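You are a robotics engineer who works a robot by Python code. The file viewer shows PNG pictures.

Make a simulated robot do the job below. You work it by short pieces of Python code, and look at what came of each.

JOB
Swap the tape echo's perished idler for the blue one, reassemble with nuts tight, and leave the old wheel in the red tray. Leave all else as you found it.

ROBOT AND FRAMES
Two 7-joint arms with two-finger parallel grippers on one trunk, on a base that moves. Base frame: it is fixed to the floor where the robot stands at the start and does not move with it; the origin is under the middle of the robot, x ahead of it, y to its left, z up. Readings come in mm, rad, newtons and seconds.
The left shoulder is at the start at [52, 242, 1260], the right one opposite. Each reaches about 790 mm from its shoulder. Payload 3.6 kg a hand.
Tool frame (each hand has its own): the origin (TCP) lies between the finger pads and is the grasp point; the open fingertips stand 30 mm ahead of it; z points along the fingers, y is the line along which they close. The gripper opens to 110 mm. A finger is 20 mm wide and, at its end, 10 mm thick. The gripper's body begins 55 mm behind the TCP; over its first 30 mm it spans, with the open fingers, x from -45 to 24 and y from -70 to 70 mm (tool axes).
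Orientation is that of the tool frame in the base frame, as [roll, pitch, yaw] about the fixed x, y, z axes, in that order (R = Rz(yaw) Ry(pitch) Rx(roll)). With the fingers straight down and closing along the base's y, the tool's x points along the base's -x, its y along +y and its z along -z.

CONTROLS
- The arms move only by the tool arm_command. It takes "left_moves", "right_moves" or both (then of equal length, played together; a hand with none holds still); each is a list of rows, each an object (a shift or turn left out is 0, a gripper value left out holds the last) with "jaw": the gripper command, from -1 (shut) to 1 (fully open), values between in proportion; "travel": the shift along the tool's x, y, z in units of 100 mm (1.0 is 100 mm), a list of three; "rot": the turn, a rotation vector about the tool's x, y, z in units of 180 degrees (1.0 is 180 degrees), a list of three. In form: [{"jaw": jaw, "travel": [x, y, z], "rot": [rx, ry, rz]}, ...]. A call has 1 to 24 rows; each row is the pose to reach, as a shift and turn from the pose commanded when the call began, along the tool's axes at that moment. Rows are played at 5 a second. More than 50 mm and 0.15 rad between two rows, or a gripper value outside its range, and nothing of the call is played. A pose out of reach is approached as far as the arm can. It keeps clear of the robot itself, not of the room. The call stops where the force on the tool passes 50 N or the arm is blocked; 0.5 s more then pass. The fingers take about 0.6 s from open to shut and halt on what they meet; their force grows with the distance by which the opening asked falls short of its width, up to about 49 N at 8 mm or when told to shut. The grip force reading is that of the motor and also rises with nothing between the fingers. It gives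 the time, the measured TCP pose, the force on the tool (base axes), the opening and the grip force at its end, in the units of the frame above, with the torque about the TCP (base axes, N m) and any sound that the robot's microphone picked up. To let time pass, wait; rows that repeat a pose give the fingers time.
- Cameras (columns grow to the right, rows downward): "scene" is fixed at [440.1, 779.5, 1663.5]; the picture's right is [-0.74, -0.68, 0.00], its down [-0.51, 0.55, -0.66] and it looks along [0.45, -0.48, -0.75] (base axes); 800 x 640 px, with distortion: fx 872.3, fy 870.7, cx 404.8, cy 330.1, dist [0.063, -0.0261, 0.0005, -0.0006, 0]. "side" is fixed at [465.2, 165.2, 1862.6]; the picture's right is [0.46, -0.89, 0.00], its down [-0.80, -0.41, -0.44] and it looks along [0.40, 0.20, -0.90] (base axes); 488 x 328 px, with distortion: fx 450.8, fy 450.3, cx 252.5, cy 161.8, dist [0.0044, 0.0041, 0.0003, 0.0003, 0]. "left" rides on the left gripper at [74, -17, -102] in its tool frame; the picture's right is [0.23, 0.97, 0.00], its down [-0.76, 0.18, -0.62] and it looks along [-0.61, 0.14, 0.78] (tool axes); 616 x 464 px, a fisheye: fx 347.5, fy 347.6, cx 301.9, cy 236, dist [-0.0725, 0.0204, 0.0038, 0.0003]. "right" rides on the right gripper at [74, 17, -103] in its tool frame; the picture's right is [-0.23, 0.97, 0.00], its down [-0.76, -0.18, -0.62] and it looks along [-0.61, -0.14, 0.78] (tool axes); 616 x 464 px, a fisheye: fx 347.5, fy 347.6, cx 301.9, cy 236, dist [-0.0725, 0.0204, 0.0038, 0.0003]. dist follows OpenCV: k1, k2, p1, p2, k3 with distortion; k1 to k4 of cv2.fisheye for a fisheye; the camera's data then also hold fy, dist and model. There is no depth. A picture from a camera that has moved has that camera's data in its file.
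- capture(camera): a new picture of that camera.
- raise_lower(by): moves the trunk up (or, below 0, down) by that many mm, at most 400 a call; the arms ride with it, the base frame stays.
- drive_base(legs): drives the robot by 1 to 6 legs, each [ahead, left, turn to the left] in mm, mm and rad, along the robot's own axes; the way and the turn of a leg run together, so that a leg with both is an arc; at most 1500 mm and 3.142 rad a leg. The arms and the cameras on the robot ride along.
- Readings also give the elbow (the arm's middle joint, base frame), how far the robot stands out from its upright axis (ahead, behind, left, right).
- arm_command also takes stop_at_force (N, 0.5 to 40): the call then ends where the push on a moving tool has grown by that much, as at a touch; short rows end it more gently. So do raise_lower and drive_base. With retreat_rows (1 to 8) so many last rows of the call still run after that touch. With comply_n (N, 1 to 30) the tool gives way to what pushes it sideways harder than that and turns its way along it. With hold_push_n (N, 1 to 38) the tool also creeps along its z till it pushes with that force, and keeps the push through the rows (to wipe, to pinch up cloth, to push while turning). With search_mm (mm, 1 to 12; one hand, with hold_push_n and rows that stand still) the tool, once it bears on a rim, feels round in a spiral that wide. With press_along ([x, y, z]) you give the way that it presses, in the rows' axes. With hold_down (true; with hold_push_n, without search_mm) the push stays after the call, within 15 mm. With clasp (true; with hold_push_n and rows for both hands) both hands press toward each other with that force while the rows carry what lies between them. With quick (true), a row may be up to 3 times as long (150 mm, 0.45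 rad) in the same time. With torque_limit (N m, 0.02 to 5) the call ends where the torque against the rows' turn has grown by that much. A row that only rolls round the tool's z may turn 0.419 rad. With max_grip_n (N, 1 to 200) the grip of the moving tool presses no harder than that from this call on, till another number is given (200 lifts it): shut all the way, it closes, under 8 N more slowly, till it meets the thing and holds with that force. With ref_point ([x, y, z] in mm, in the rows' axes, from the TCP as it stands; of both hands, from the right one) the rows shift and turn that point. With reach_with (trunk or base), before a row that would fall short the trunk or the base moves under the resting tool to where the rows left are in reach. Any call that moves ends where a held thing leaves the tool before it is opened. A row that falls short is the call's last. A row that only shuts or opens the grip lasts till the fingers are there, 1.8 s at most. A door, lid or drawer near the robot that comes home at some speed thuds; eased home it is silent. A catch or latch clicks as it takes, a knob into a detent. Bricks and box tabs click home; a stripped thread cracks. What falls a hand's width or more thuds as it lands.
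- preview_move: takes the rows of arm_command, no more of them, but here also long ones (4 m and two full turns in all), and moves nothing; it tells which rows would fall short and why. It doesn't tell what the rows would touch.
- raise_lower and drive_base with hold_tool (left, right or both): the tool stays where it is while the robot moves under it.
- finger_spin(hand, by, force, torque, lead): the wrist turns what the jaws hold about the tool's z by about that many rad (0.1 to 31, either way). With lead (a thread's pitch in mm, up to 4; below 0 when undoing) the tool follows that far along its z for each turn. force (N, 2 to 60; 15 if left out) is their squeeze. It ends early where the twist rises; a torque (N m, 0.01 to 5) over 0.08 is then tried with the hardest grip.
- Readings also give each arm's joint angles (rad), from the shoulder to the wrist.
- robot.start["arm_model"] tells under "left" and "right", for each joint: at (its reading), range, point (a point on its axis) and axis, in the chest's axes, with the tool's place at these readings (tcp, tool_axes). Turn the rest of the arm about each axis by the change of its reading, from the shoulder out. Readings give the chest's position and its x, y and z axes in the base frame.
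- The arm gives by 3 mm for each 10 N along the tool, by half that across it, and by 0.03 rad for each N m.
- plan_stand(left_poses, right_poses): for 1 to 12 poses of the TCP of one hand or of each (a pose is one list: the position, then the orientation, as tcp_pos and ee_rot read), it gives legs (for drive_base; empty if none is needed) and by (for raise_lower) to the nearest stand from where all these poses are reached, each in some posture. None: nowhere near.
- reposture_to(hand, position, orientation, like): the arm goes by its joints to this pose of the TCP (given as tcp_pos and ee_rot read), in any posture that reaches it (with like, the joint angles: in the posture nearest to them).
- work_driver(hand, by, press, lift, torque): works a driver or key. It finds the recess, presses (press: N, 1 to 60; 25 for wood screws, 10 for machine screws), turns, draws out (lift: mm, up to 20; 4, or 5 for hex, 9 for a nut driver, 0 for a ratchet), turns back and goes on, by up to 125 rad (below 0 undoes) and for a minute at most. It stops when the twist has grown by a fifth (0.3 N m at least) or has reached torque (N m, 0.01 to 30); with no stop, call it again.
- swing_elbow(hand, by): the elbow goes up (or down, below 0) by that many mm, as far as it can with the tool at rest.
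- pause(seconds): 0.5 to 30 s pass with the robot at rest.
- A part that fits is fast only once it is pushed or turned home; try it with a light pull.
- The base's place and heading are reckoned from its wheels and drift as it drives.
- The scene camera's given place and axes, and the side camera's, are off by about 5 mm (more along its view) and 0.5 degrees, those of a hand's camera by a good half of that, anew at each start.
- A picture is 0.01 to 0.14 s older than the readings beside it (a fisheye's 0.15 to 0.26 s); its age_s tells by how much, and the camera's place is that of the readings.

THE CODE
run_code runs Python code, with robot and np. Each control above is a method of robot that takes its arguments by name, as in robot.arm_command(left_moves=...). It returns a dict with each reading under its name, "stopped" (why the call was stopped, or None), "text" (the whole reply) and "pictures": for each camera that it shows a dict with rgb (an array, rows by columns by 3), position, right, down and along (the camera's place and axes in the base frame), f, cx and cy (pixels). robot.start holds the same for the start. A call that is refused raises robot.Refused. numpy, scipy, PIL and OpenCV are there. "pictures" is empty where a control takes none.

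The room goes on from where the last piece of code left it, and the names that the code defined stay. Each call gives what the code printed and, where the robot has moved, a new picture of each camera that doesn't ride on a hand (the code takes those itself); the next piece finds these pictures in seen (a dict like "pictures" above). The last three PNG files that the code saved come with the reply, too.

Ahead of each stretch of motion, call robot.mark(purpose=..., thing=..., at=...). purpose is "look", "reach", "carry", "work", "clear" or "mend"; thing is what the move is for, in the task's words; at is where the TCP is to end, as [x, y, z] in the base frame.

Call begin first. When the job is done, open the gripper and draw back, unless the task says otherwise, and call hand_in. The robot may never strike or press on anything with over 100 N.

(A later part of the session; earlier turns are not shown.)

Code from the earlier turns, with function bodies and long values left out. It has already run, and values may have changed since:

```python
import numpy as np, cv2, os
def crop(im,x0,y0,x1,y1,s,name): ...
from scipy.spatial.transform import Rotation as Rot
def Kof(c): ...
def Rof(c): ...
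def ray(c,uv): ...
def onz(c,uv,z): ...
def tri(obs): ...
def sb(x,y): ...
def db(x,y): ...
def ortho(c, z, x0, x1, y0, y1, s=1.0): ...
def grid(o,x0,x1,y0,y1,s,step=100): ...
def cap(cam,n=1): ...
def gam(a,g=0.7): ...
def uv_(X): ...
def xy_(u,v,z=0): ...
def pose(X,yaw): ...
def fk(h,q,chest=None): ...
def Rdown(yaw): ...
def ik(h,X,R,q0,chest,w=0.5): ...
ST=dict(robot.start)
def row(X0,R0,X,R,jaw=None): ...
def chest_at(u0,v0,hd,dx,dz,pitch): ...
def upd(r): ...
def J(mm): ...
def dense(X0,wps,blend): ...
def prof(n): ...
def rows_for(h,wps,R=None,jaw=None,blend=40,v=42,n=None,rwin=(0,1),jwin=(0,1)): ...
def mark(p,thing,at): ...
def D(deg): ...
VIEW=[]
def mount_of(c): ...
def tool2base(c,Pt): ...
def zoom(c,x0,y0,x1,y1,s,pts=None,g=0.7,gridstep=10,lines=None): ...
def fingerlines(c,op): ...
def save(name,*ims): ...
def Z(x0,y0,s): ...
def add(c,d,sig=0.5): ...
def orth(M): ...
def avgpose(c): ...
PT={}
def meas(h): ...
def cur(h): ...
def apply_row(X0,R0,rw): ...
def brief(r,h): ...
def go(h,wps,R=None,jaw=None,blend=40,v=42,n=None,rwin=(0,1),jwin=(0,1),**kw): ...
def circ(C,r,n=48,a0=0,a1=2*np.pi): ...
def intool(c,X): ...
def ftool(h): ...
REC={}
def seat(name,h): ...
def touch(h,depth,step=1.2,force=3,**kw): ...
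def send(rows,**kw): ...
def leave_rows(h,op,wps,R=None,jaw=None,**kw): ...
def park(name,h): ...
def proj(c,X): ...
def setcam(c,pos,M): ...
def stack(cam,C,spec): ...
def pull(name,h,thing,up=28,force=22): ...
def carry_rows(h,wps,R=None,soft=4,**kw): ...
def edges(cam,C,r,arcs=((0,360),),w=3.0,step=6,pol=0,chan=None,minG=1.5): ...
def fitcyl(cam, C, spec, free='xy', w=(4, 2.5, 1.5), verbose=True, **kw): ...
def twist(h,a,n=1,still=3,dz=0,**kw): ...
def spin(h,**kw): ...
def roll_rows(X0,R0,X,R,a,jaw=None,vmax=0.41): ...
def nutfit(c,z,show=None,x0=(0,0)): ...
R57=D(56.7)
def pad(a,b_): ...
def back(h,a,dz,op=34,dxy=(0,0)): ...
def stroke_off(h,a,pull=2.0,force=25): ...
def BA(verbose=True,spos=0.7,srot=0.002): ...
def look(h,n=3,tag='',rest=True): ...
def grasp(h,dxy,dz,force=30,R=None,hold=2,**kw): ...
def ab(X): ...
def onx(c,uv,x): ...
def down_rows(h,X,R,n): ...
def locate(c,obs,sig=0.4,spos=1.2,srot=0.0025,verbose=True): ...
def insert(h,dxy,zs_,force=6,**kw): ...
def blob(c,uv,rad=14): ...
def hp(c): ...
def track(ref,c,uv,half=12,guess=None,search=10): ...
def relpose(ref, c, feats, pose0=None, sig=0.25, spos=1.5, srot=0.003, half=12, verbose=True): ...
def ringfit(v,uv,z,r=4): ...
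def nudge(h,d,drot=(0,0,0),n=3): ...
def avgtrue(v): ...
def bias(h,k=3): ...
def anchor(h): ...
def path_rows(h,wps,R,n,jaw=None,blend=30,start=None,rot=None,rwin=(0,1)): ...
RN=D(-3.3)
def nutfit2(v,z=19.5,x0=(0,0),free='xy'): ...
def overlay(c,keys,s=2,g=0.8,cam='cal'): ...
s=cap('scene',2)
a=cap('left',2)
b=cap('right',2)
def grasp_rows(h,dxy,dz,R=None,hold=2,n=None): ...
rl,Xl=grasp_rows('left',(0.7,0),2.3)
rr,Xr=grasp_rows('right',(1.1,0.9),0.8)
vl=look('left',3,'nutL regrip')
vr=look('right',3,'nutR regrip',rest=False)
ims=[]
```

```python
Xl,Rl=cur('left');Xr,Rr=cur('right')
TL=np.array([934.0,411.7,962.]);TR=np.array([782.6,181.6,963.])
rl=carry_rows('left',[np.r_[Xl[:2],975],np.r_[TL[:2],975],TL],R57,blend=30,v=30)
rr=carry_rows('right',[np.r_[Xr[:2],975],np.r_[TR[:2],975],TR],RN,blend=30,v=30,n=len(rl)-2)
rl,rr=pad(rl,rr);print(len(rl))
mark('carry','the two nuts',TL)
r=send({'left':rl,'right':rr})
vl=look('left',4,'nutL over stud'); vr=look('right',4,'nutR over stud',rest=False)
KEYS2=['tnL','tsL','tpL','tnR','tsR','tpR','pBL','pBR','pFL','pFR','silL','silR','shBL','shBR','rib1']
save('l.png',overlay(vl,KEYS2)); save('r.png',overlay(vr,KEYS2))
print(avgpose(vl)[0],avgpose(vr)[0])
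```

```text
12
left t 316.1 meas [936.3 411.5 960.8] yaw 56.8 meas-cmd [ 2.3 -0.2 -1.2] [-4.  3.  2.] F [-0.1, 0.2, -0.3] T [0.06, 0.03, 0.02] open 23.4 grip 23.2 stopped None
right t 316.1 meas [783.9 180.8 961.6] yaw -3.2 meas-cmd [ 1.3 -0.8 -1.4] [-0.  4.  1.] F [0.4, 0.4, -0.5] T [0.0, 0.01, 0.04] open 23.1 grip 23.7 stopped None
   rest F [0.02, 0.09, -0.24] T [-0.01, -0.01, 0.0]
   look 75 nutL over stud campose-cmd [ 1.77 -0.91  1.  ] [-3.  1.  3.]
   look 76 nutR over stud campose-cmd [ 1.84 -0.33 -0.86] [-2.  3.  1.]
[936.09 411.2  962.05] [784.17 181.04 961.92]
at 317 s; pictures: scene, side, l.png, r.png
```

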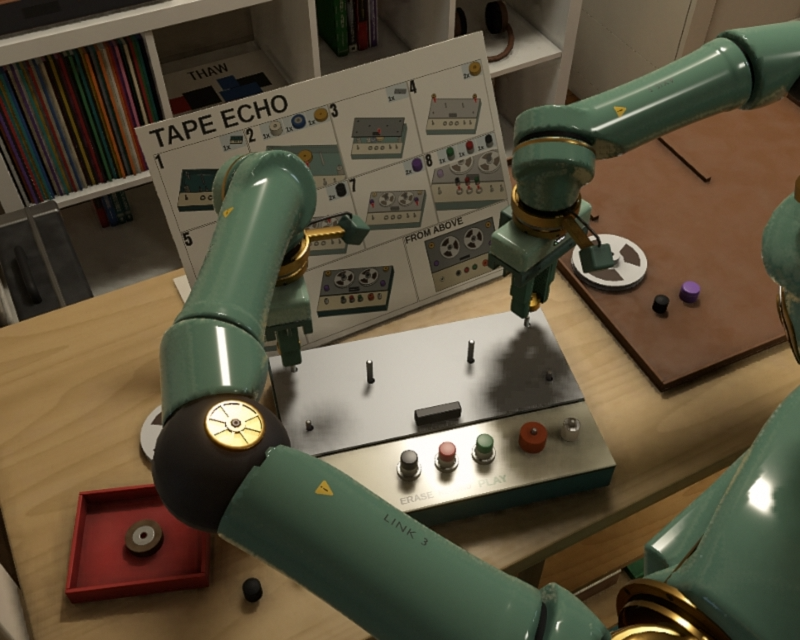

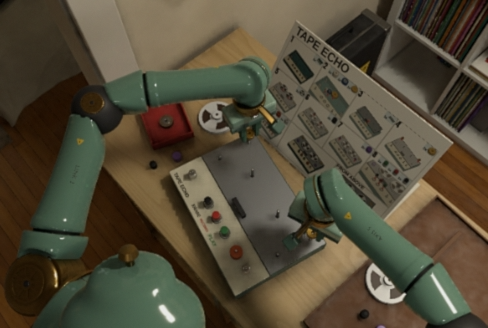

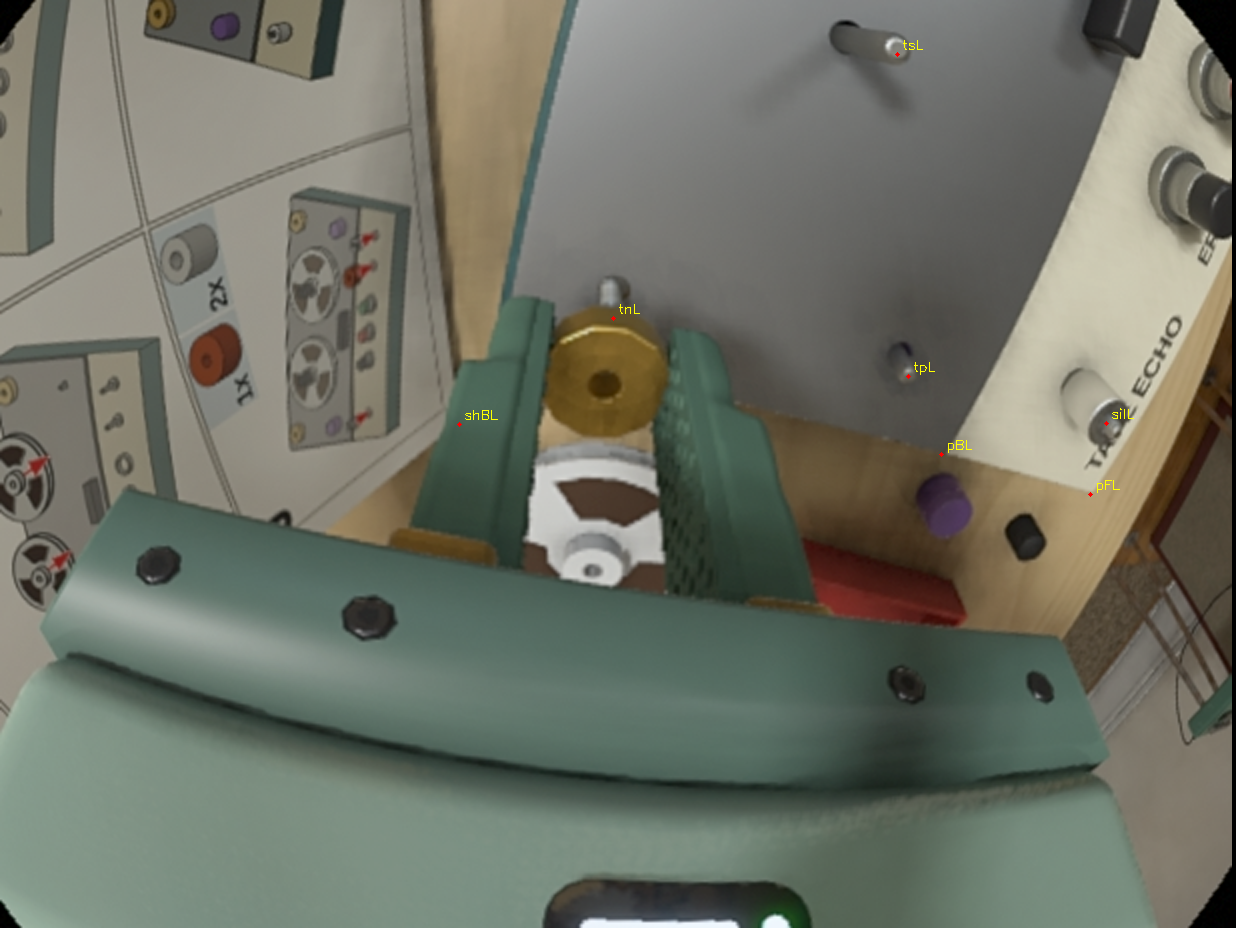

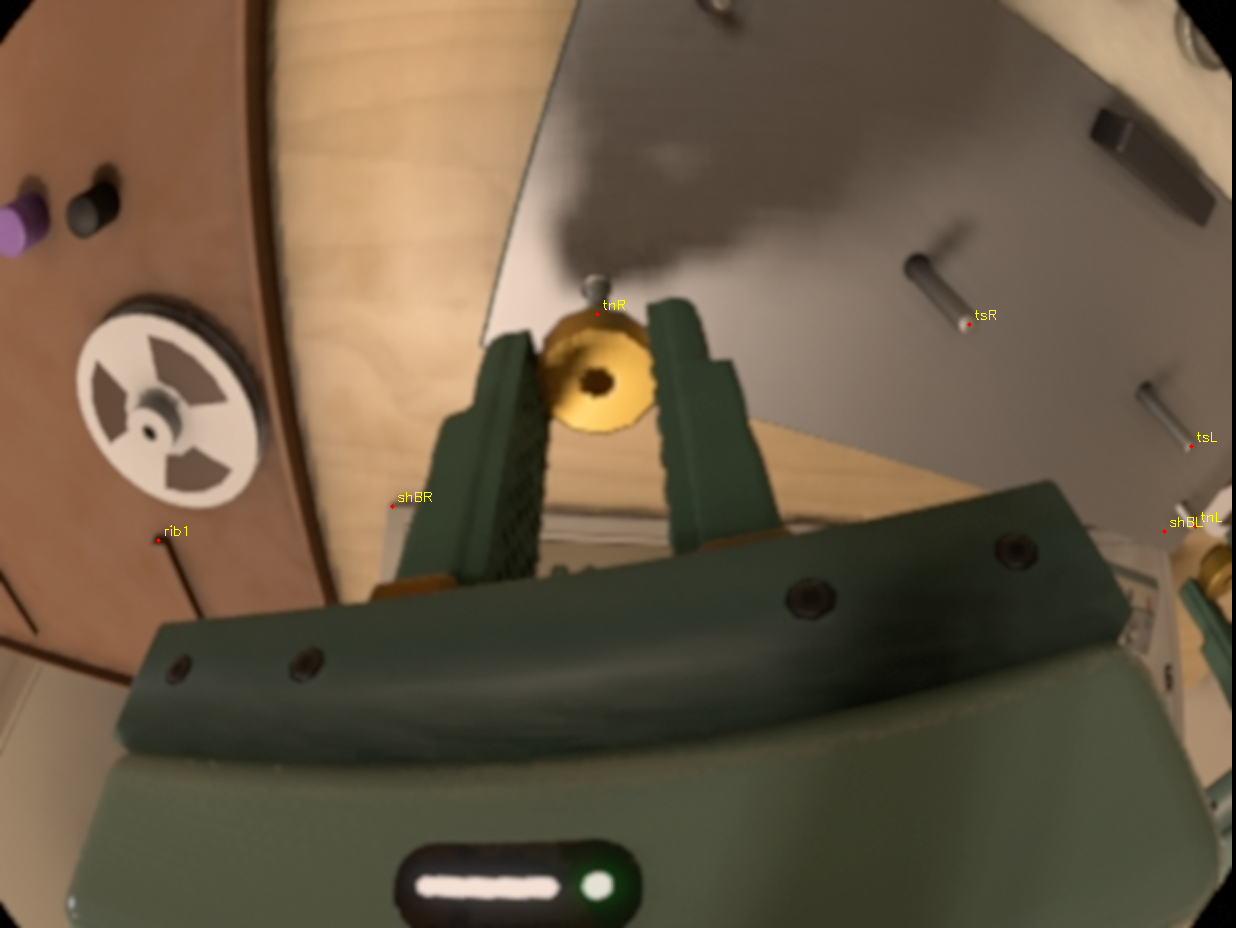

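```python
def tiles(v,keys,half=14,s=10,cam='cal',g=0.7):
    ims=[];org={}
    for k in keys:
        p=proj(v[cam],PT[k]);x0=int(np.clip(round(p[0])-half,0,616-2*half));y0=int(np.clip(round(p[1])-half,0,464-2*half))
        o=zoom(v,x0,y0,x0+2*half,y0+2*half,s,pts=[p],g=g,gridstep=5);cv2.putText(o,k,(5,o.shape[0]-8),0,0.6,(255,255,0),1);ims.append(o);org[k]=(x0,y0)
        print(k,p.round(1),(x0,y0))
    return ims
a=tiles(vl,['hnL','tsL','tpL','pFL']);b=tiles(vr,['hnR','tsR','tsL','rib1'])
save('l.png',*a);save('r.png',*b)
```

```text
hnL [305.4 148.1] (291, 134)
tsL [448.5  26.8] (434, 13)
tpL [453.6 188. ] (440, 174)
pFL [544.8 246.6] (531, 233)
hnR [297.8 146. ] (284, 132)
tsR [484.2 161.8] (470, 148)
tsL [595.1 222.7] (581, 209)
rib1 [ 78.6 269.9] (65, 256)
at 317 s; pictures: l.png, r.png
```

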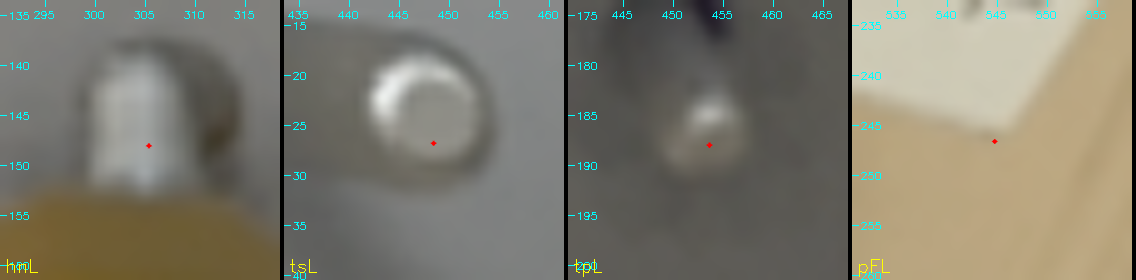

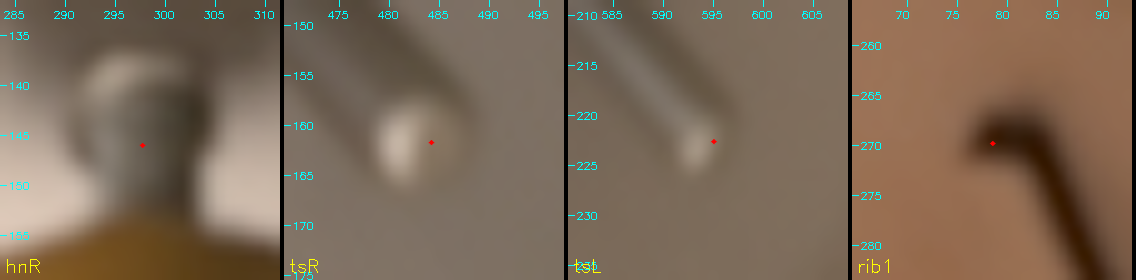

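```python
X,R=locate(vl,{'tsL':(448.7,24.4),'tpL':(453.4,187.3),'pFL':(545.6,246.2)})
print('L stud in tool',intool(vl,PT['tnL']),'base',PT['tnL']-X, 'px at z904',proj(vl['fit'],np.r_[PT['tnL'][:2],904]))
X,R=locate(vr,{'tsR':(484,162),'tsL':(594.3,222.8),'rib1':(78.8,269.8)})
print('R stud in tool',intool(vr,PT['tnR']),'base',PT['tnR']-X,'px at z905',proj(vr['fit'],np.r_[PT['tnR'][:2],905]))
# compare with removal-time views, where the stud was on the nut's axis
for i,k in((22,'tnL'),(45,'tnR')):
    print(i,avgpose(VIEW[i])[0])
ims=[]
for v,k,hk in((vl,'tnL','hnL'),(vr,'tnR','hnR')):
    L=[proj(v['fit'],circ(np.r_[PT[k][:2],900.4],3.0)),proj(v['fit'],circ(np.r_[PT[k][:2],905],2.5))]
    ims.append(zoom(v,280,128,325,165,12,lines=L,g=0.8,gridstep=5))
save('n.png',*ims)
save('o.png',zoom(VIEW[22],280,128,325,165,12,g=0.8,gridstep=5),zoom(VIEW[45],280,128,325,165,12,g=0.8,gridstep=5))
```

```text
locate [936.02 412.25 961.24] shift [-0.07  1.05 -0.82  0.47 -0.18 -0.09] tilt [-1.2 -1.9] res {'tsL': [-0.2, 0.1], 'tpL': [0.5, -0.1], 'pFL': [-0.3, 0.1]}
L stud in tool [ 1.17  1.33 48.08] base [ -1.81  -0.35 -48.07] px at z904 [304.95 149.6 ]
   locate [783.79 180.95 962.38] shift [-0.39 -0.08  0.46  0.62 -0.1   0.75] tilt [-3.3 -0.5] res {'tsR': [-0.1, 0.1], 'tsL': [0.2, -0.1], 'rib1': [-0.0, -0.0]}
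R stud in tool [ 0.66  0.2  49.21] base [ -0.81   0.21 -49.21] px at z905 [298.88 150.03]
22 [934.89 409.93 957.4 ]
45 [783.29 182.81 959.85]
at 317 s; pictures: n.png, o.png
```

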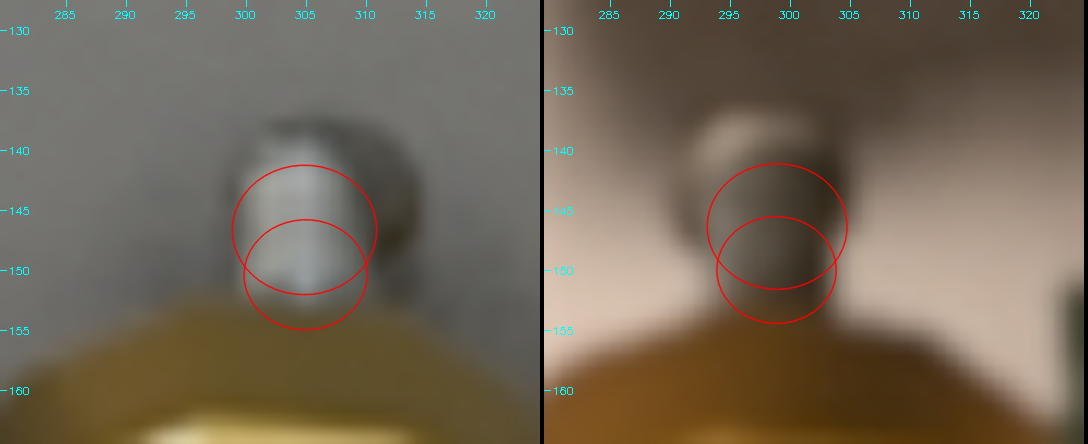

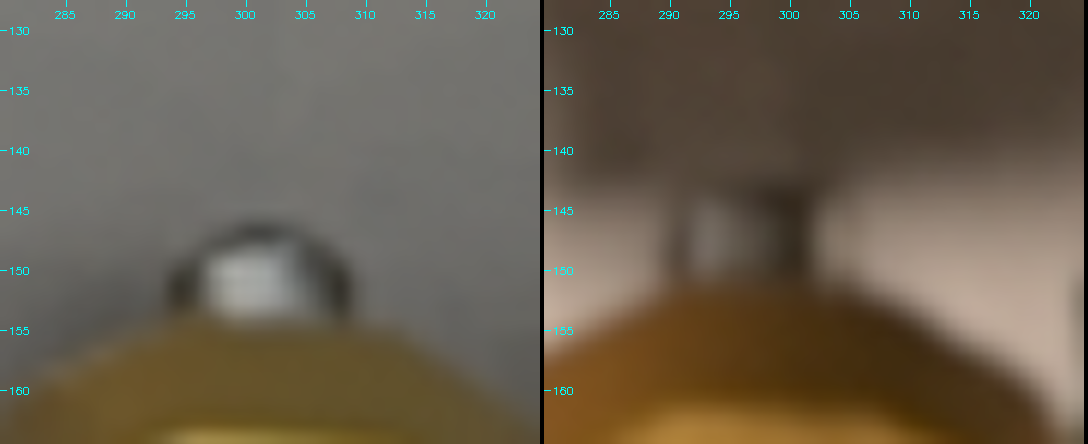

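```python
X0,R0=cur('left')
mark('carry','left nut onto its stud',X0+[-1.8,-0.35,-25])
r=insert('left',(-1.8,-0.35),[3,7,10.5,13,14.7,16.2,17.7,19.2,20.7,22,23,24,25,26,27],force=4)
print('cmd',cur('left')[0])
vl=look('left',3,'nutL on thread')
print(avgpose(vl)[0]); x,e,l=nutfit2(vl,18.3,(0,0))
save('l.png',overlay(vl,KEYS2)); save('n.png',zoom(vl,250,140,350,230,6,lines=l,g=1.0))
```

```text
left t 320.0 meas [934.7 411.5 935.3] yaw 56.8 meas-cmd [2.5  0.15 0.  ] [-2.  2.  2.] F [0.9, 0.6, -0.6] T [0.0, -0.02, -0.01] open 23.4 grip 23.5 stopped stopped in row 14 (left hand): the force on the tool changed by as much as was asked; the commanded pose now lies on the row's line, as far along as the tool got
   >> stopped in row 14 (left hand): the force on the tool changed by as much as was asked; the commanded pose now lies on the row's line, as far along as the tool got
cmd [932.2  411.35 935.3 ]
   rest F [1.35, -0.65, -0.14] T [0.0, 0.0, 0.01]
   look 77 nutL on thread campose-cmd [3.44 0.29 1.64] [-3. -2.  3.]
[935.17 411.57 936.12]
   fit [ 0.02 -0.14 18.3   0.  ] n 82 med 0.19
at 321 s; pictures: scene, side, l.png, n.png
```

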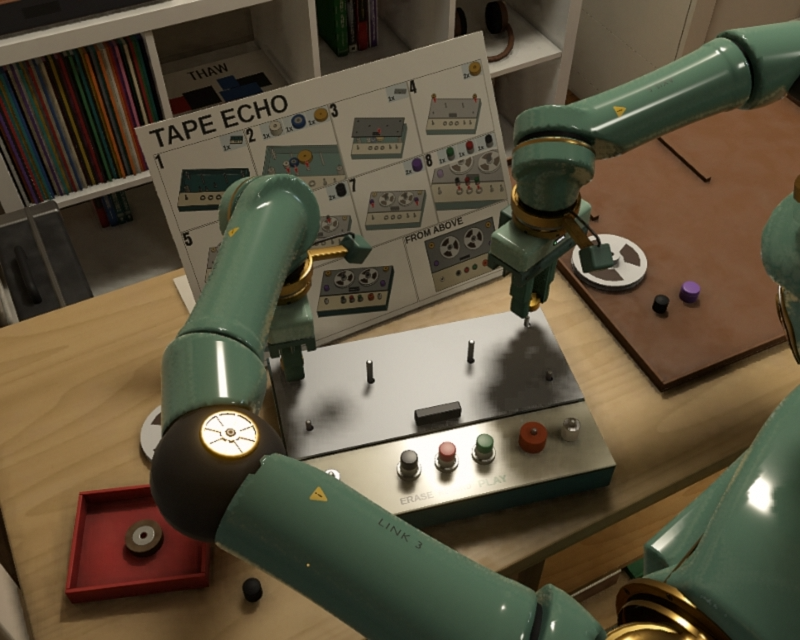

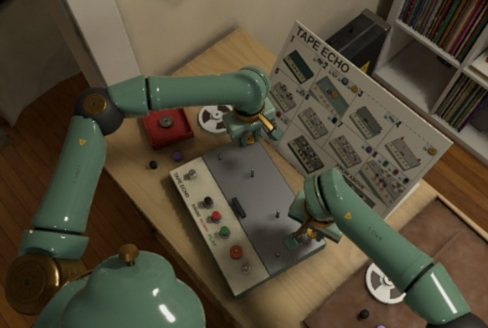

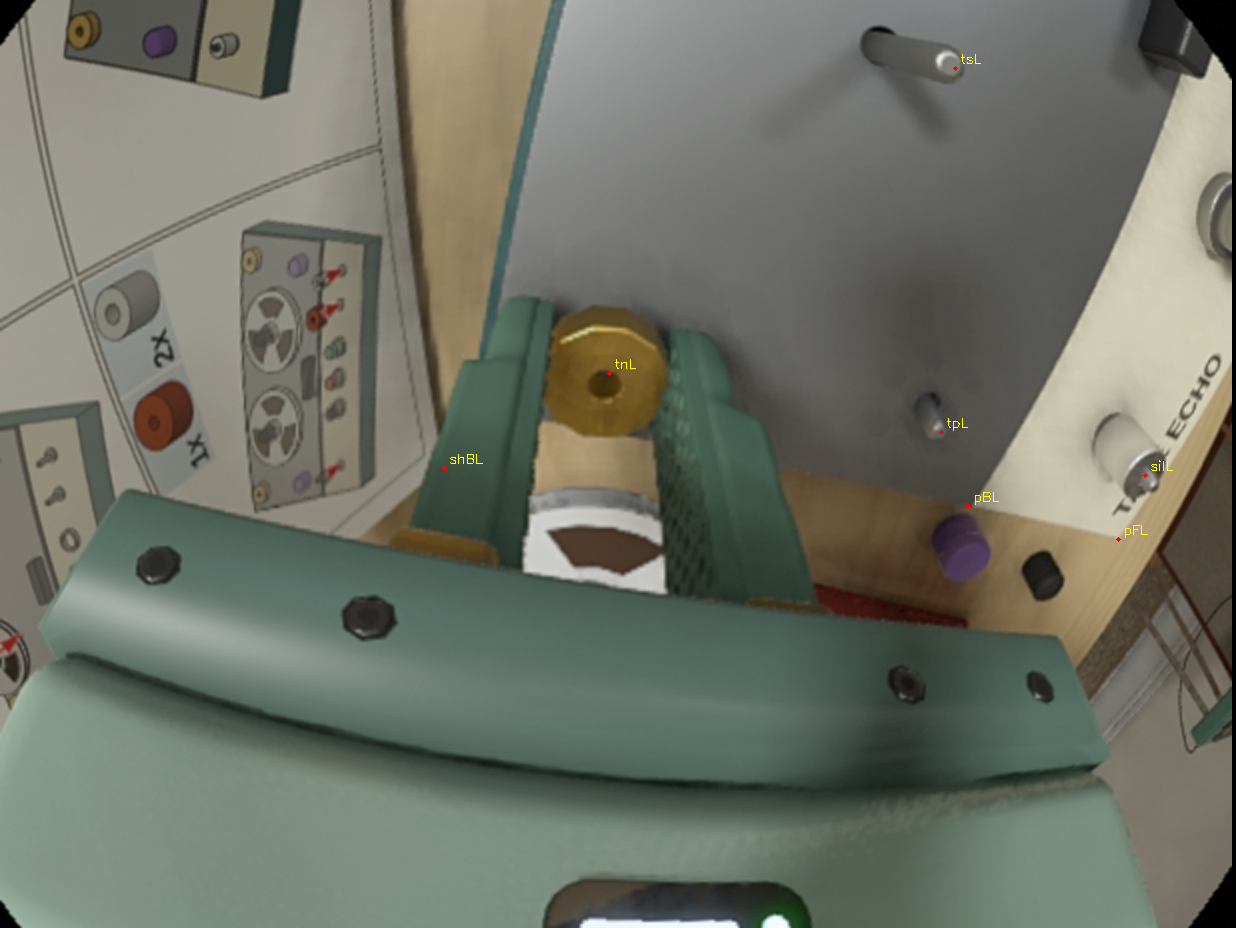

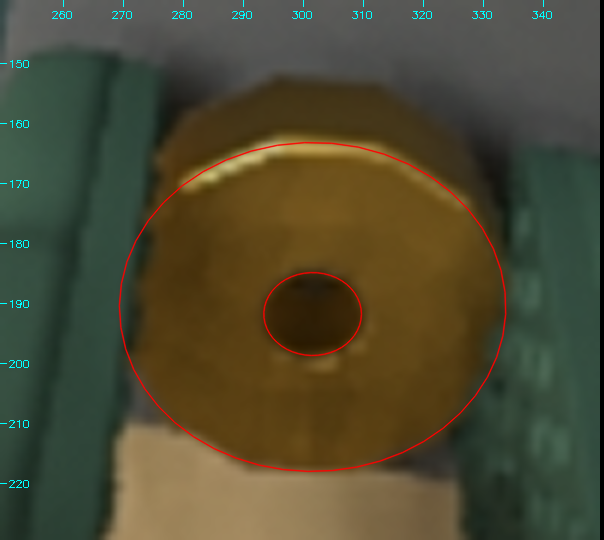

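```python
X0,R0=cur('right')
mark('carry','right nut onto its stud',X0+[-0.7,0.1,-25])
r=insert('right',(-0.7,0.1),[3,7,10.5,13,14.7,16.2,17.7,19.2,20.7,22,23,24,25,26,27,28],force=4)
print('cmd',cur('right')[0])
vr=look('right',3,'nutR on thread')
print(avgpose(vr)[0]); x,e,l=nutfit2(vr,19,(0,0))
save('r.png',overlay(vr,KEYS2)); save('n.png',zoom(vr,250,140,350,230,6,lines=l,g=1.0))
print(ST['left_joint angles'],ST['right_joint angles'])
```

```text
right t 323.8 meas [781.1 180.7 938.7] yaw -3.4 meas-cmd [-0.8 -1.   0. ] [-0.  5. -1.] F [-3.2, 0.2, -0.6] T [-0.03, 0.04, 0.0] open 23.1 grip 23.5 stopped stopped in row 14 (right hand): the force on the tool changed by as much as was asked; the commanded pose now lies on the row's line, as far along as the tool got
   >> stopped in row 14 (right hand): the force on the tool changed by as much as was asked; the commanded pose now lies on the row's line, as far along as the tool got
cmd [781.9 181.7 938.7]
   rest F [-3.11, -0.05, -0.31] T [-0.02, 0.05, 0.01]
   look 78 nutR on thread campose-cmd [ 0.99 -0.13 -1.94] [-1.  5.  1.]
[781.99 181.14 937.73]
   fit [ 0.21  0.18 19.    0.  ] n 75 med 0.33
[2.089, 0.482, -1.873, 1.333, 2.386, -1.758, 2.468] [2.176, 0.41, -1.859, 1.794, -1.77, 1.639, -2.402]
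at 324 s; pictures: scene, side, r.png, n.png
```

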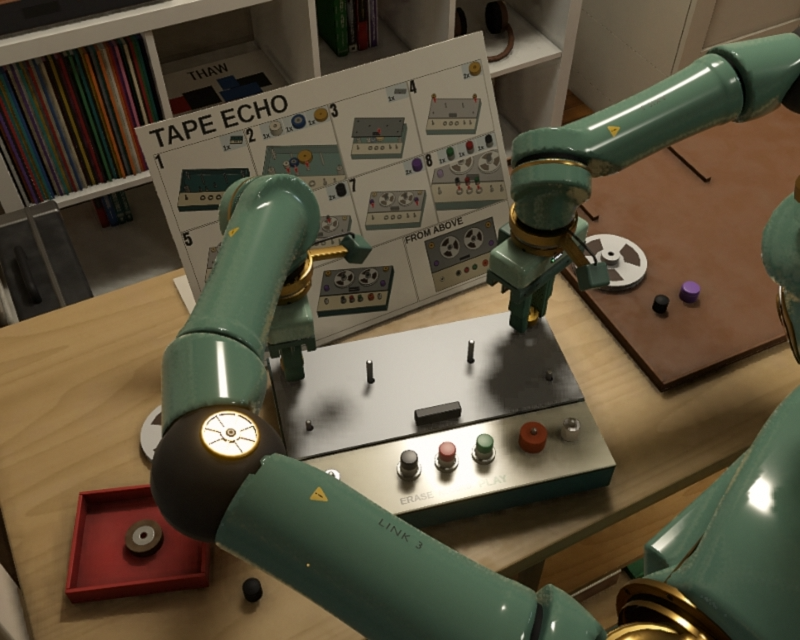

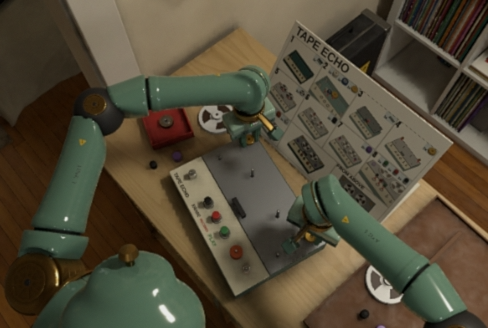

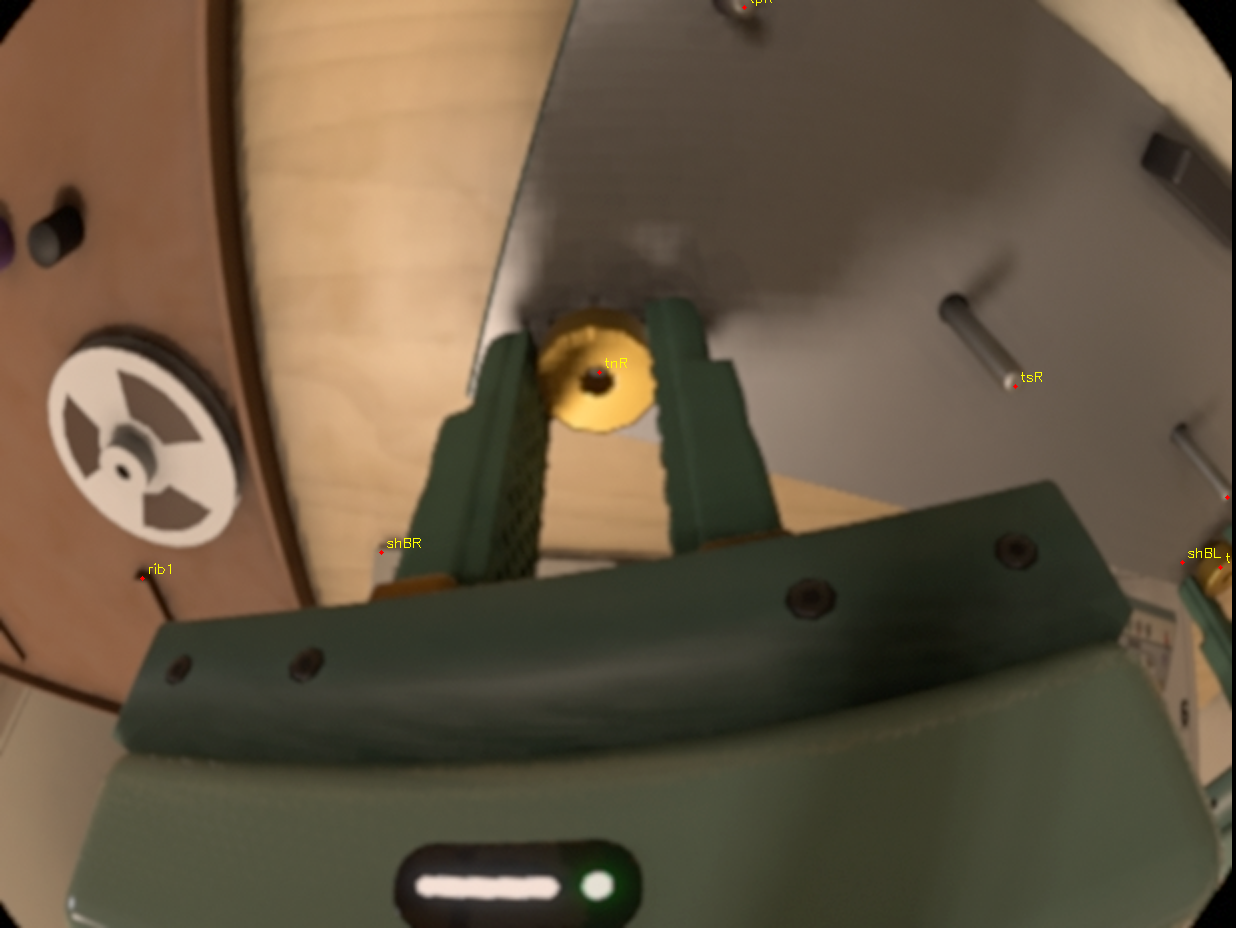

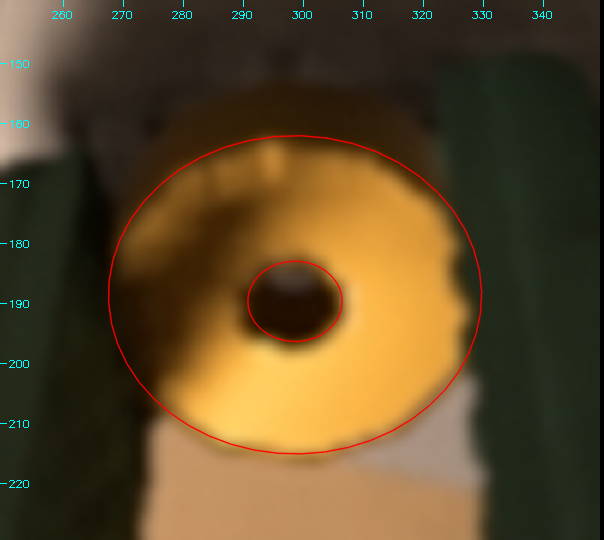

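```python
def on_rows(h,a,press=1.2,dxy=(0,0),close=True,lead=True,vmax=0.40):
    X0,R0=cur(h);Xp=X0+[dxy[0],dxy[1],-press];R1_=R0@Rot.from_rotvec([0,0,0.1]).as_matrix()
    rows=([row(X0,R0,X0,R0,-1)] if close else [])+[row(X0,R0,Xp,R1_)]
    m=1
    while np.diff(np.r_[0,prof(m)]).max()*abs(a-0.1)>vmax: m+=1
    for f in prof(m):
        rows.append(row(X0,R0,Xp-[0,0,(a*f/2/np.pi if lead else 0)],R1_@Rot.from_rotvec([0,0,(a-0.1)*f]).as_matrix()))
    return rows
A=np.radians(264)
rl=on_rows('left',A,1.2,close=False);rr=on_rows('right',A,1.2,(-0.4,0),close=False)
rl+=[rl[-1]]*2;rr+=[rr[-1]]*2
print(len(rl));print(robot.preview_move(left_moves=rl,right_moves=rr)['text'])
mark('work','screw the two nuts down',cur('left')[0]-[0,0,2])
try:
    r=send({'left':rl,'right':rr},max_grip_n=20,torque_limit=0.2)
except robot.Refused as e:
    print('refused',e)
    rl=on_rows('left',A,1.6,close=False,lead=False);rr=on_rows('right',A,1.6,(-0.4,0),close=False,lead=False)
    rl+=[rl[-1]]*2;rr+=[rr[-1]]*2
    r=send({'left':rl,'right':rr},max_grip_n=20,torque_limit=0.2)
print(r.get('left_mean force'),r.get('right_mean force'),r['left_joint angles'],r['right_joint angles'])
vl=look('left',3,'nutL on1',rest=False); vr=look('right',3,'nutR on1',rest=False)
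save('n.png',zoom(vl,250,140,350,230,6,g=0.7),zoom(vr,250,140,350,230,6,g=0.7))
```

```text
17
left hand would fall short: row 10, 11, 12, 13, 14, 15, 16, 17 (row 10: joint 3, 5, 7 at its end (1 is at the shoulder); short by 2.0 mm and 2.077 rad; another posture of the arm reaches the last pose; with reach_with the robot looks for a place from which the rows are in reach)
right hand would fall short: row 10, 11, 12, 13, 14, 15, 16, 17 (row 10: joint 7 at its end (1 is at the shoulder); short by 1.0 mm and 2.443 rad; another posture of the arm reaches the last pose; with reach_with the robot looks for a place from which the rows are in reach)
left t 327.7 meas [934.2 412.5 934.5] yaw 152.8 meas-cmd [2.   1.15 1.13] [ 2. -4.  1.] F [3.7, -0.6, 2.3] T [-0.03, -0.05, 0.02] open 23.4 grip 23.6 stopped None
right t 327.7 meas [782.3 180.3 937.1] yaw 92.4 meas-cmd [ 0.8  -1.4   0.33] [-2. -2. -5.] F [0.8, -4.6, 4.3] T [-0.06, -0.03, 0.03] open 23.1 grip 23.2 stopped None
[3.34, -0.85, 2.54] [0.55, -3.62, 5.24] [1.623, 0.445, -1.082, 1.339, 2.238, -2.457, -1.73] [1.878, 0.44, -1.494, 1.799, -2.185, 2.039, 2.079]
   look 79 nutL on1 campose-cmd [1.44 0.24 3.5 ] [ 5. -5.  4.]
   look 80 nutR on1 campose-cmd [ 0.7  -0.38  0.37] [ 0. -2. -8.]
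at 328 s; pictures: scene, side, n.png
```

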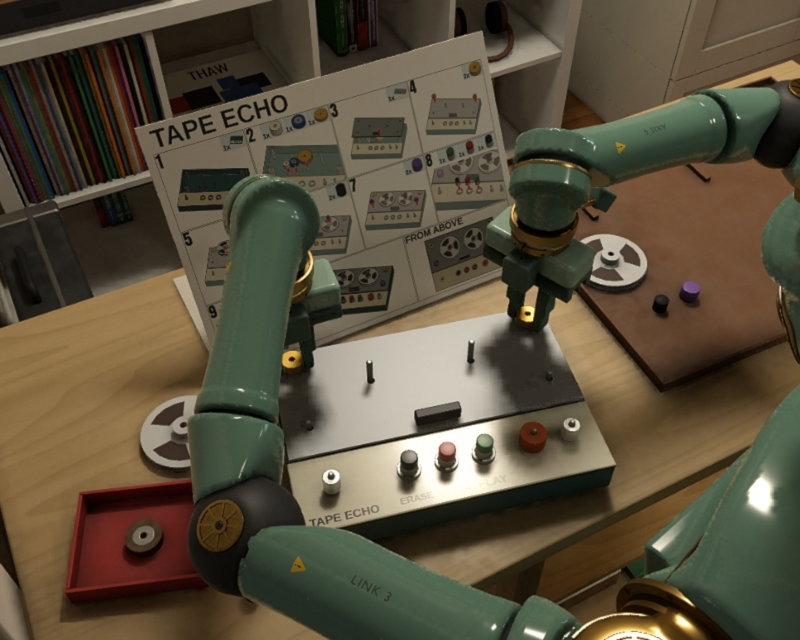

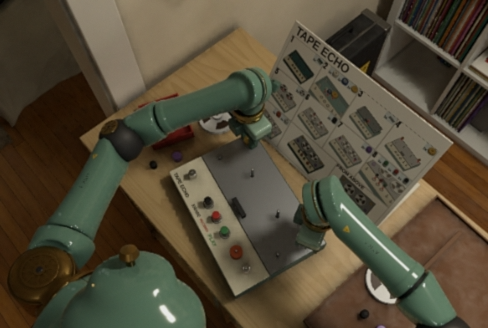

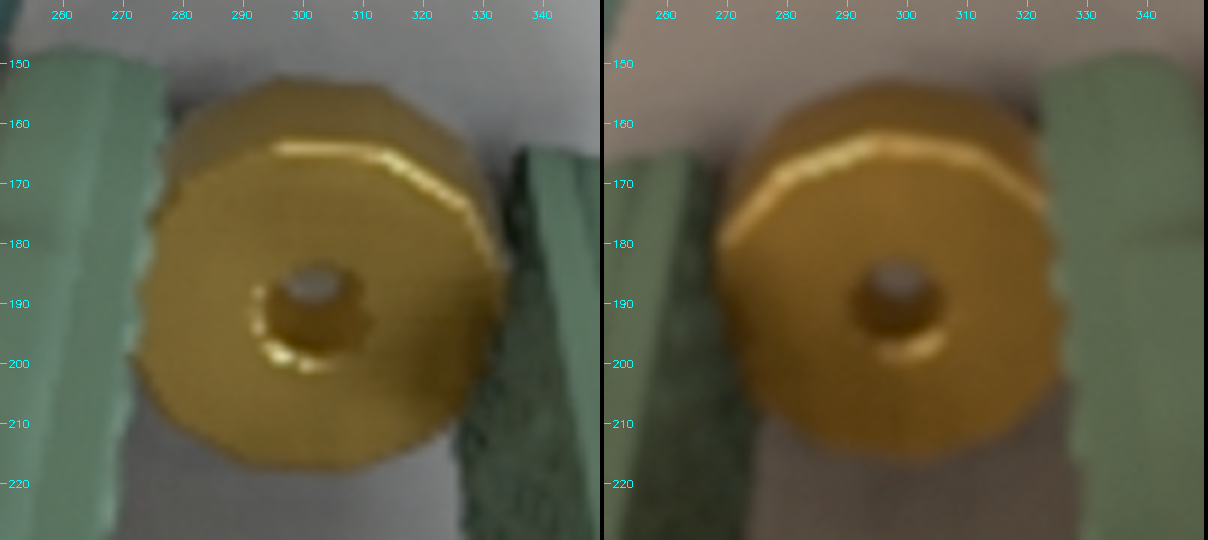

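```python
def rrow(X0,R0,X,a,jaw=None):
    d={'travel':[float(t) for t in R0.T@(np.array(X)-X0)/100],'rot':[0.,0.,float(a/np.pi)]}
    if jaw is not None: d['jaw']=float(jaw)
    return d
def nroll(a,vmax=0.40):
    m=1
    while np.diff(np.r_[0,prof(m)]).max()*abs(a)>vmax: m+=1
    return m
def back_rows(h,a,d=(0,0,0),op=34):
    X0,R0=cur(h);rows=[rrow(X0,R0,X0,0,J(op))]
    for f in prof(nroll(a)): rows.append(rrow(X0,R0,X0+np.array(d)*min(1,f*3),-a*f))
    return rows
def fwd_rows(h,a,d=(0,0,0),vmax=0.40,close=True,n=None):
    X0,R0=cur(h);rows=[rrow(X0,R0,X0,0,-1)] if close else []
    for f in prof(n or nroll(a,vmax)): rows.append(rrow(X0,R0,X0+np.array(d)*min(1,f*3)-[0,0,a*f/2/np.pi],a*f))
    return rows
TURN={'left':A,'right':A}
ims=[]
for k in range(3):
    dl=(0,0,1.0) if k==0 else (0,0,0); dr=(0,0,1.5) if k==0 else (0,0,0)
    r=send({'left':back_rows('left',A,dl),'right':back_rows('right',A,dr)})
    if r['stopped']: break
    r=send({'left':fwd_rows('left',A),'right':fwd_rows('right',A)},max_grip_n=15,torque_limit=0.15)
    vl=look('left',2,'nutL on%d'%(k+2),rest=False); vr=look('right',2,'nutR on%d'%(k+2),rest=False)
    ims.append(np.vstack([zoom(vl,260,145,340,225,4,g=0.7),zoom(vr,260,145,340,225,4,g=0.7)]))
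    if r['stopped']: break
    TURN['left']+=A;TURN['right']+=A
    if max(np.linalg.norm(r['left_ft_force']),np.linalg.norm(r['right_ft_force']))>12: break
save('n.png',*ims);print(TURN,r['left_joint angles'],r['right_joint angles'])
```

```text
left t 332.4 meas [934.1 412.8 934.4] yaw 56.8 meas-cmd [1.9  1.45 0.03] [1. 2. 2.] F [0.1, 1.0, 0.0] T [-0.03, -0.02, 0.0] open 34.3 grip 0.0 stopped None
right t 332.4 meas [781.6 180.5 936.7] yaw -3.2 meas-cmd [ 0.1  -1.2  -1.57] [2. 5. 1.] F [0.2, -0.2, -0.3] T [0.02, 0.0, 0.0] open 34.2 grip 0.1 stopped None
left t 336.6 meas [933.7 411.3 933.8] yaw 153.0 meas-cmd [ 1.5  -0.05  0.17] [-0.  1.  4.] F [2.4, -0.2, 1.7] T [-0.03, 0.01, 0.02] open 23.7 grip 11.8 stopped None
right t 336.6 meas [782.8 179.8 937. ] yaw 92.3 meas-cmd [ 1.3  -1.9  -0.53] [-4.  0. -6.] F [0.2, -4.5, 0.3] T [-0.08, -0.1, 0.03] open 23.5 grip 13.9 stopped None
   look 81 nutL on2 campose-cmd [1.82 0.63 2.84] [ 5. -2.  4.]
   look 82 nutR on2 campose-cmd [ 1.45 -2.04 -2.66] [-3.  1. -5.]
left t 340.8 meas [933.3 410.7 934.3] yaw 57.3 meas-cmd [ 1.1  -0.65  0.67] [ 4.  4. 10.] F [0.4, 0.6, -0.2] T [-0.01, 0.02, 0.01] open 33.8 grip 0.0 stopped None
right t 340.8 meas [782.  180.8 935.7] yaw -3.2 meas-cmd [ 0.5  -0.9  -1.83] [1. 5. 1.] F [0.3, -0.8, 0.4] T [-0.02, 0.03, 0.02] open 33.3 grip 0.1 stopped None
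left t 345.1 meas [934.  411.8 934.5] yaw 152.6 meas-cmd [1.8  0.45 1.6 ] [-1. -2. -2.] F [2.6, -2.6, 0.0] T [-0.05, -0.13, 0.04] open 23.8 grip 13.6 stopped None
right t 345.1 meas [782.1 180.8 936.4] yaw 92.4 meas-cmd [ 0.6 -0.9 -0.4] [-1.  1. -5.] F [3.2, -0.6, 2.9] T [-0.08, -0.15, 0.01] open 23.6 grip 13.0 stopped None
   look 83 nutL on3 campose-cmd [2.88 0.39 2.35] [-1. -5.  1.]
   look 84 nutR on3 campose-cmd [ 1.37 -1.54 -2.27] [-1.  0. -5.]
left t 349.8 meas [932.8 411.1 934.3] yaw 57.0 meas-cmd [ 0.6  -0.25  1.4 ] [-2.  1.  6.] F [-0.2, 0.5, 0.1] T [-0.01, 0.01, 0.01] open 33.7 grip 0.1 stopped None
right t 349.8 meas [782.9 181.7 936.2] yaw -3.2 meas-cmd [ 1.4  0.  -0.6] [-0.  3.  2.] F [-0.2, -0.1, 1.0] T [-0.02, -0.01, 0.02] open 33.6 grip 0.0 stopped None
left t 354.0 meas [934.  411.6 934.1] yaw 152.4 meas-cmd [1.8  0.25 1.93] [ 0.  4. -6.] F [-0.8, -1.5, 1.7] T [-0.01, 0.03, -0.01] open 23.5 grip 12.5 stopped None
right t 354.0 meas [782.6 181.3 934.8] yaw 92.5 meas-cmd [ 1.1  -0.4  -1.27] [ 0. -2. -4.] F [2.1, 0.7, -0.3] T [0.05, 0.01, -0.01] open 23.5 grip 13.4 stopped None
   look 85 nutL on4 campose-cmd [2.73 0.31 3.11] [ 1.  2. -5.]
   look 86 nutR on4 campose-cmd [ 1.08  0.86 -0.95] [ 1. -2. -7.]
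{'left': np.float64(18.43067690106012), 'right': np.float64(18.43067690106012)} [1.62, 0.44, -1.072, 1.332, 2.244, -2.475, -1.73] [1.92, 0.442, -1.546, 1.799, -2.121, 1.974, 2.11]
at 354 s; pictures: scene, side, n.png
```

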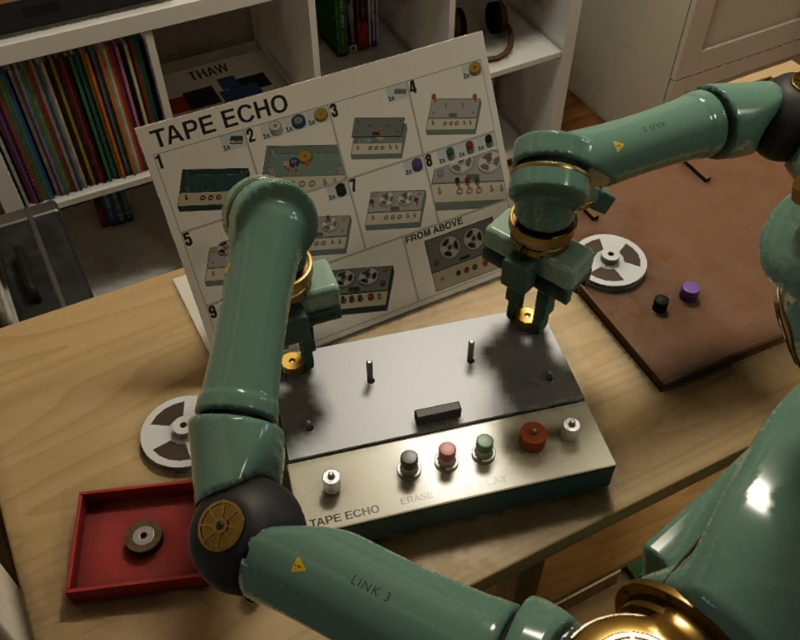

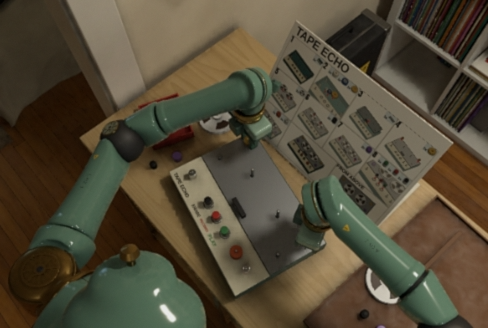

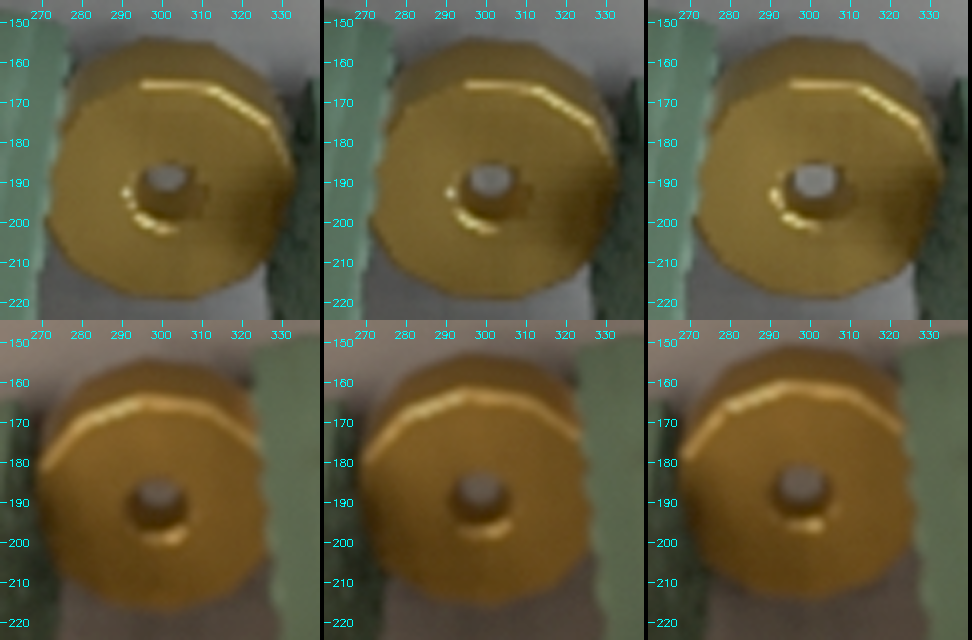

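```python
def ang_rows(h,angs,d=(0,0,0),close=True):
    X0,R0=cur(h);rows=[rrow(X0,R0,X0,0,-1)] if close else []
    for i,a in enumerate(angs): rows.append(rrow(X0,R0,X0+np.array(d)*min(1,(i+1)/3)-[0,0,a/2/np.pi],a))
    return rows
st=np.array([.13,.29]+[.4]*6+[.33,.26,.2]+[.15]*6+[.1]); angs=np.cumsum(st)*A/st.sum();print(np.diff(np.r_[0,angs]).max())
r=send({'left':back_rows('left',A,(0,0,0.3)),'right':back_rows('right',A,(0,0,0))})
r=send({'left':ang_rows('left',angs),'right':ang_rows('right',angs)},max_grip_n=15,torque_limit=0.1)
vl=look('left',3,'nutL on5',rest=False); vr=look('right',3,'nutR on5',rest=False)
save('n.png',zoom(vl,260,145,340,225,6,g=0.7),zoom(vr,260,145,340,225,6,g=0.7))
```

```text
0.39979776358048014
left t 357.8 meas [934.2 412.4 933.6] yaw 56.9 meas-cmd [2.   1.05 1.13] [-0.  3.  3.] F [-0.4, 0.7, 0.5] T [-0.07, 0.05, -0.03] open 33.2 grip 0.1 stopped None
right t 357.8 meas [781.8 181.6 935.5] yaw -3.2 meas-cmd [ 0.3  -0.1  -0.57] [ 3. -1.  1.] F [0.8, 0.3, -0.1] T [-0.07, 0.0, -0.02] open 33.7 grip 0.1 stopped None
left t 362.6 meas [934.5 411.8 932. ] yaw 153.0 meas-cmd [2.3  0.45 0.27] [-0.  1.  4.] F [-0.9, -1.2, 0.0] T [-0.03, -0.01, 0.04] open 23.7 grip 11.5 stopped None
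right t 362.6 meas [782.3 180.8 933.5] yaw 92.7 meas-cmd [ 0.8  -0.9  -1.83] [ 1. -3.  1.] F [2.3, 1.4, -0.1] T [0.04, 0.01, -0.01] open 23.6 grip 14.1 stopped None
   look 87 nutL on5 campose-cmd [1.41 0.59 1.55] [ 3. -2.  4.]
   look 88 nutR on5 campose-cmd [ 1.02  0.46 -0.55] [ 2. -4. -3.]
at 363 s; pictures: scene, side, n.png
```

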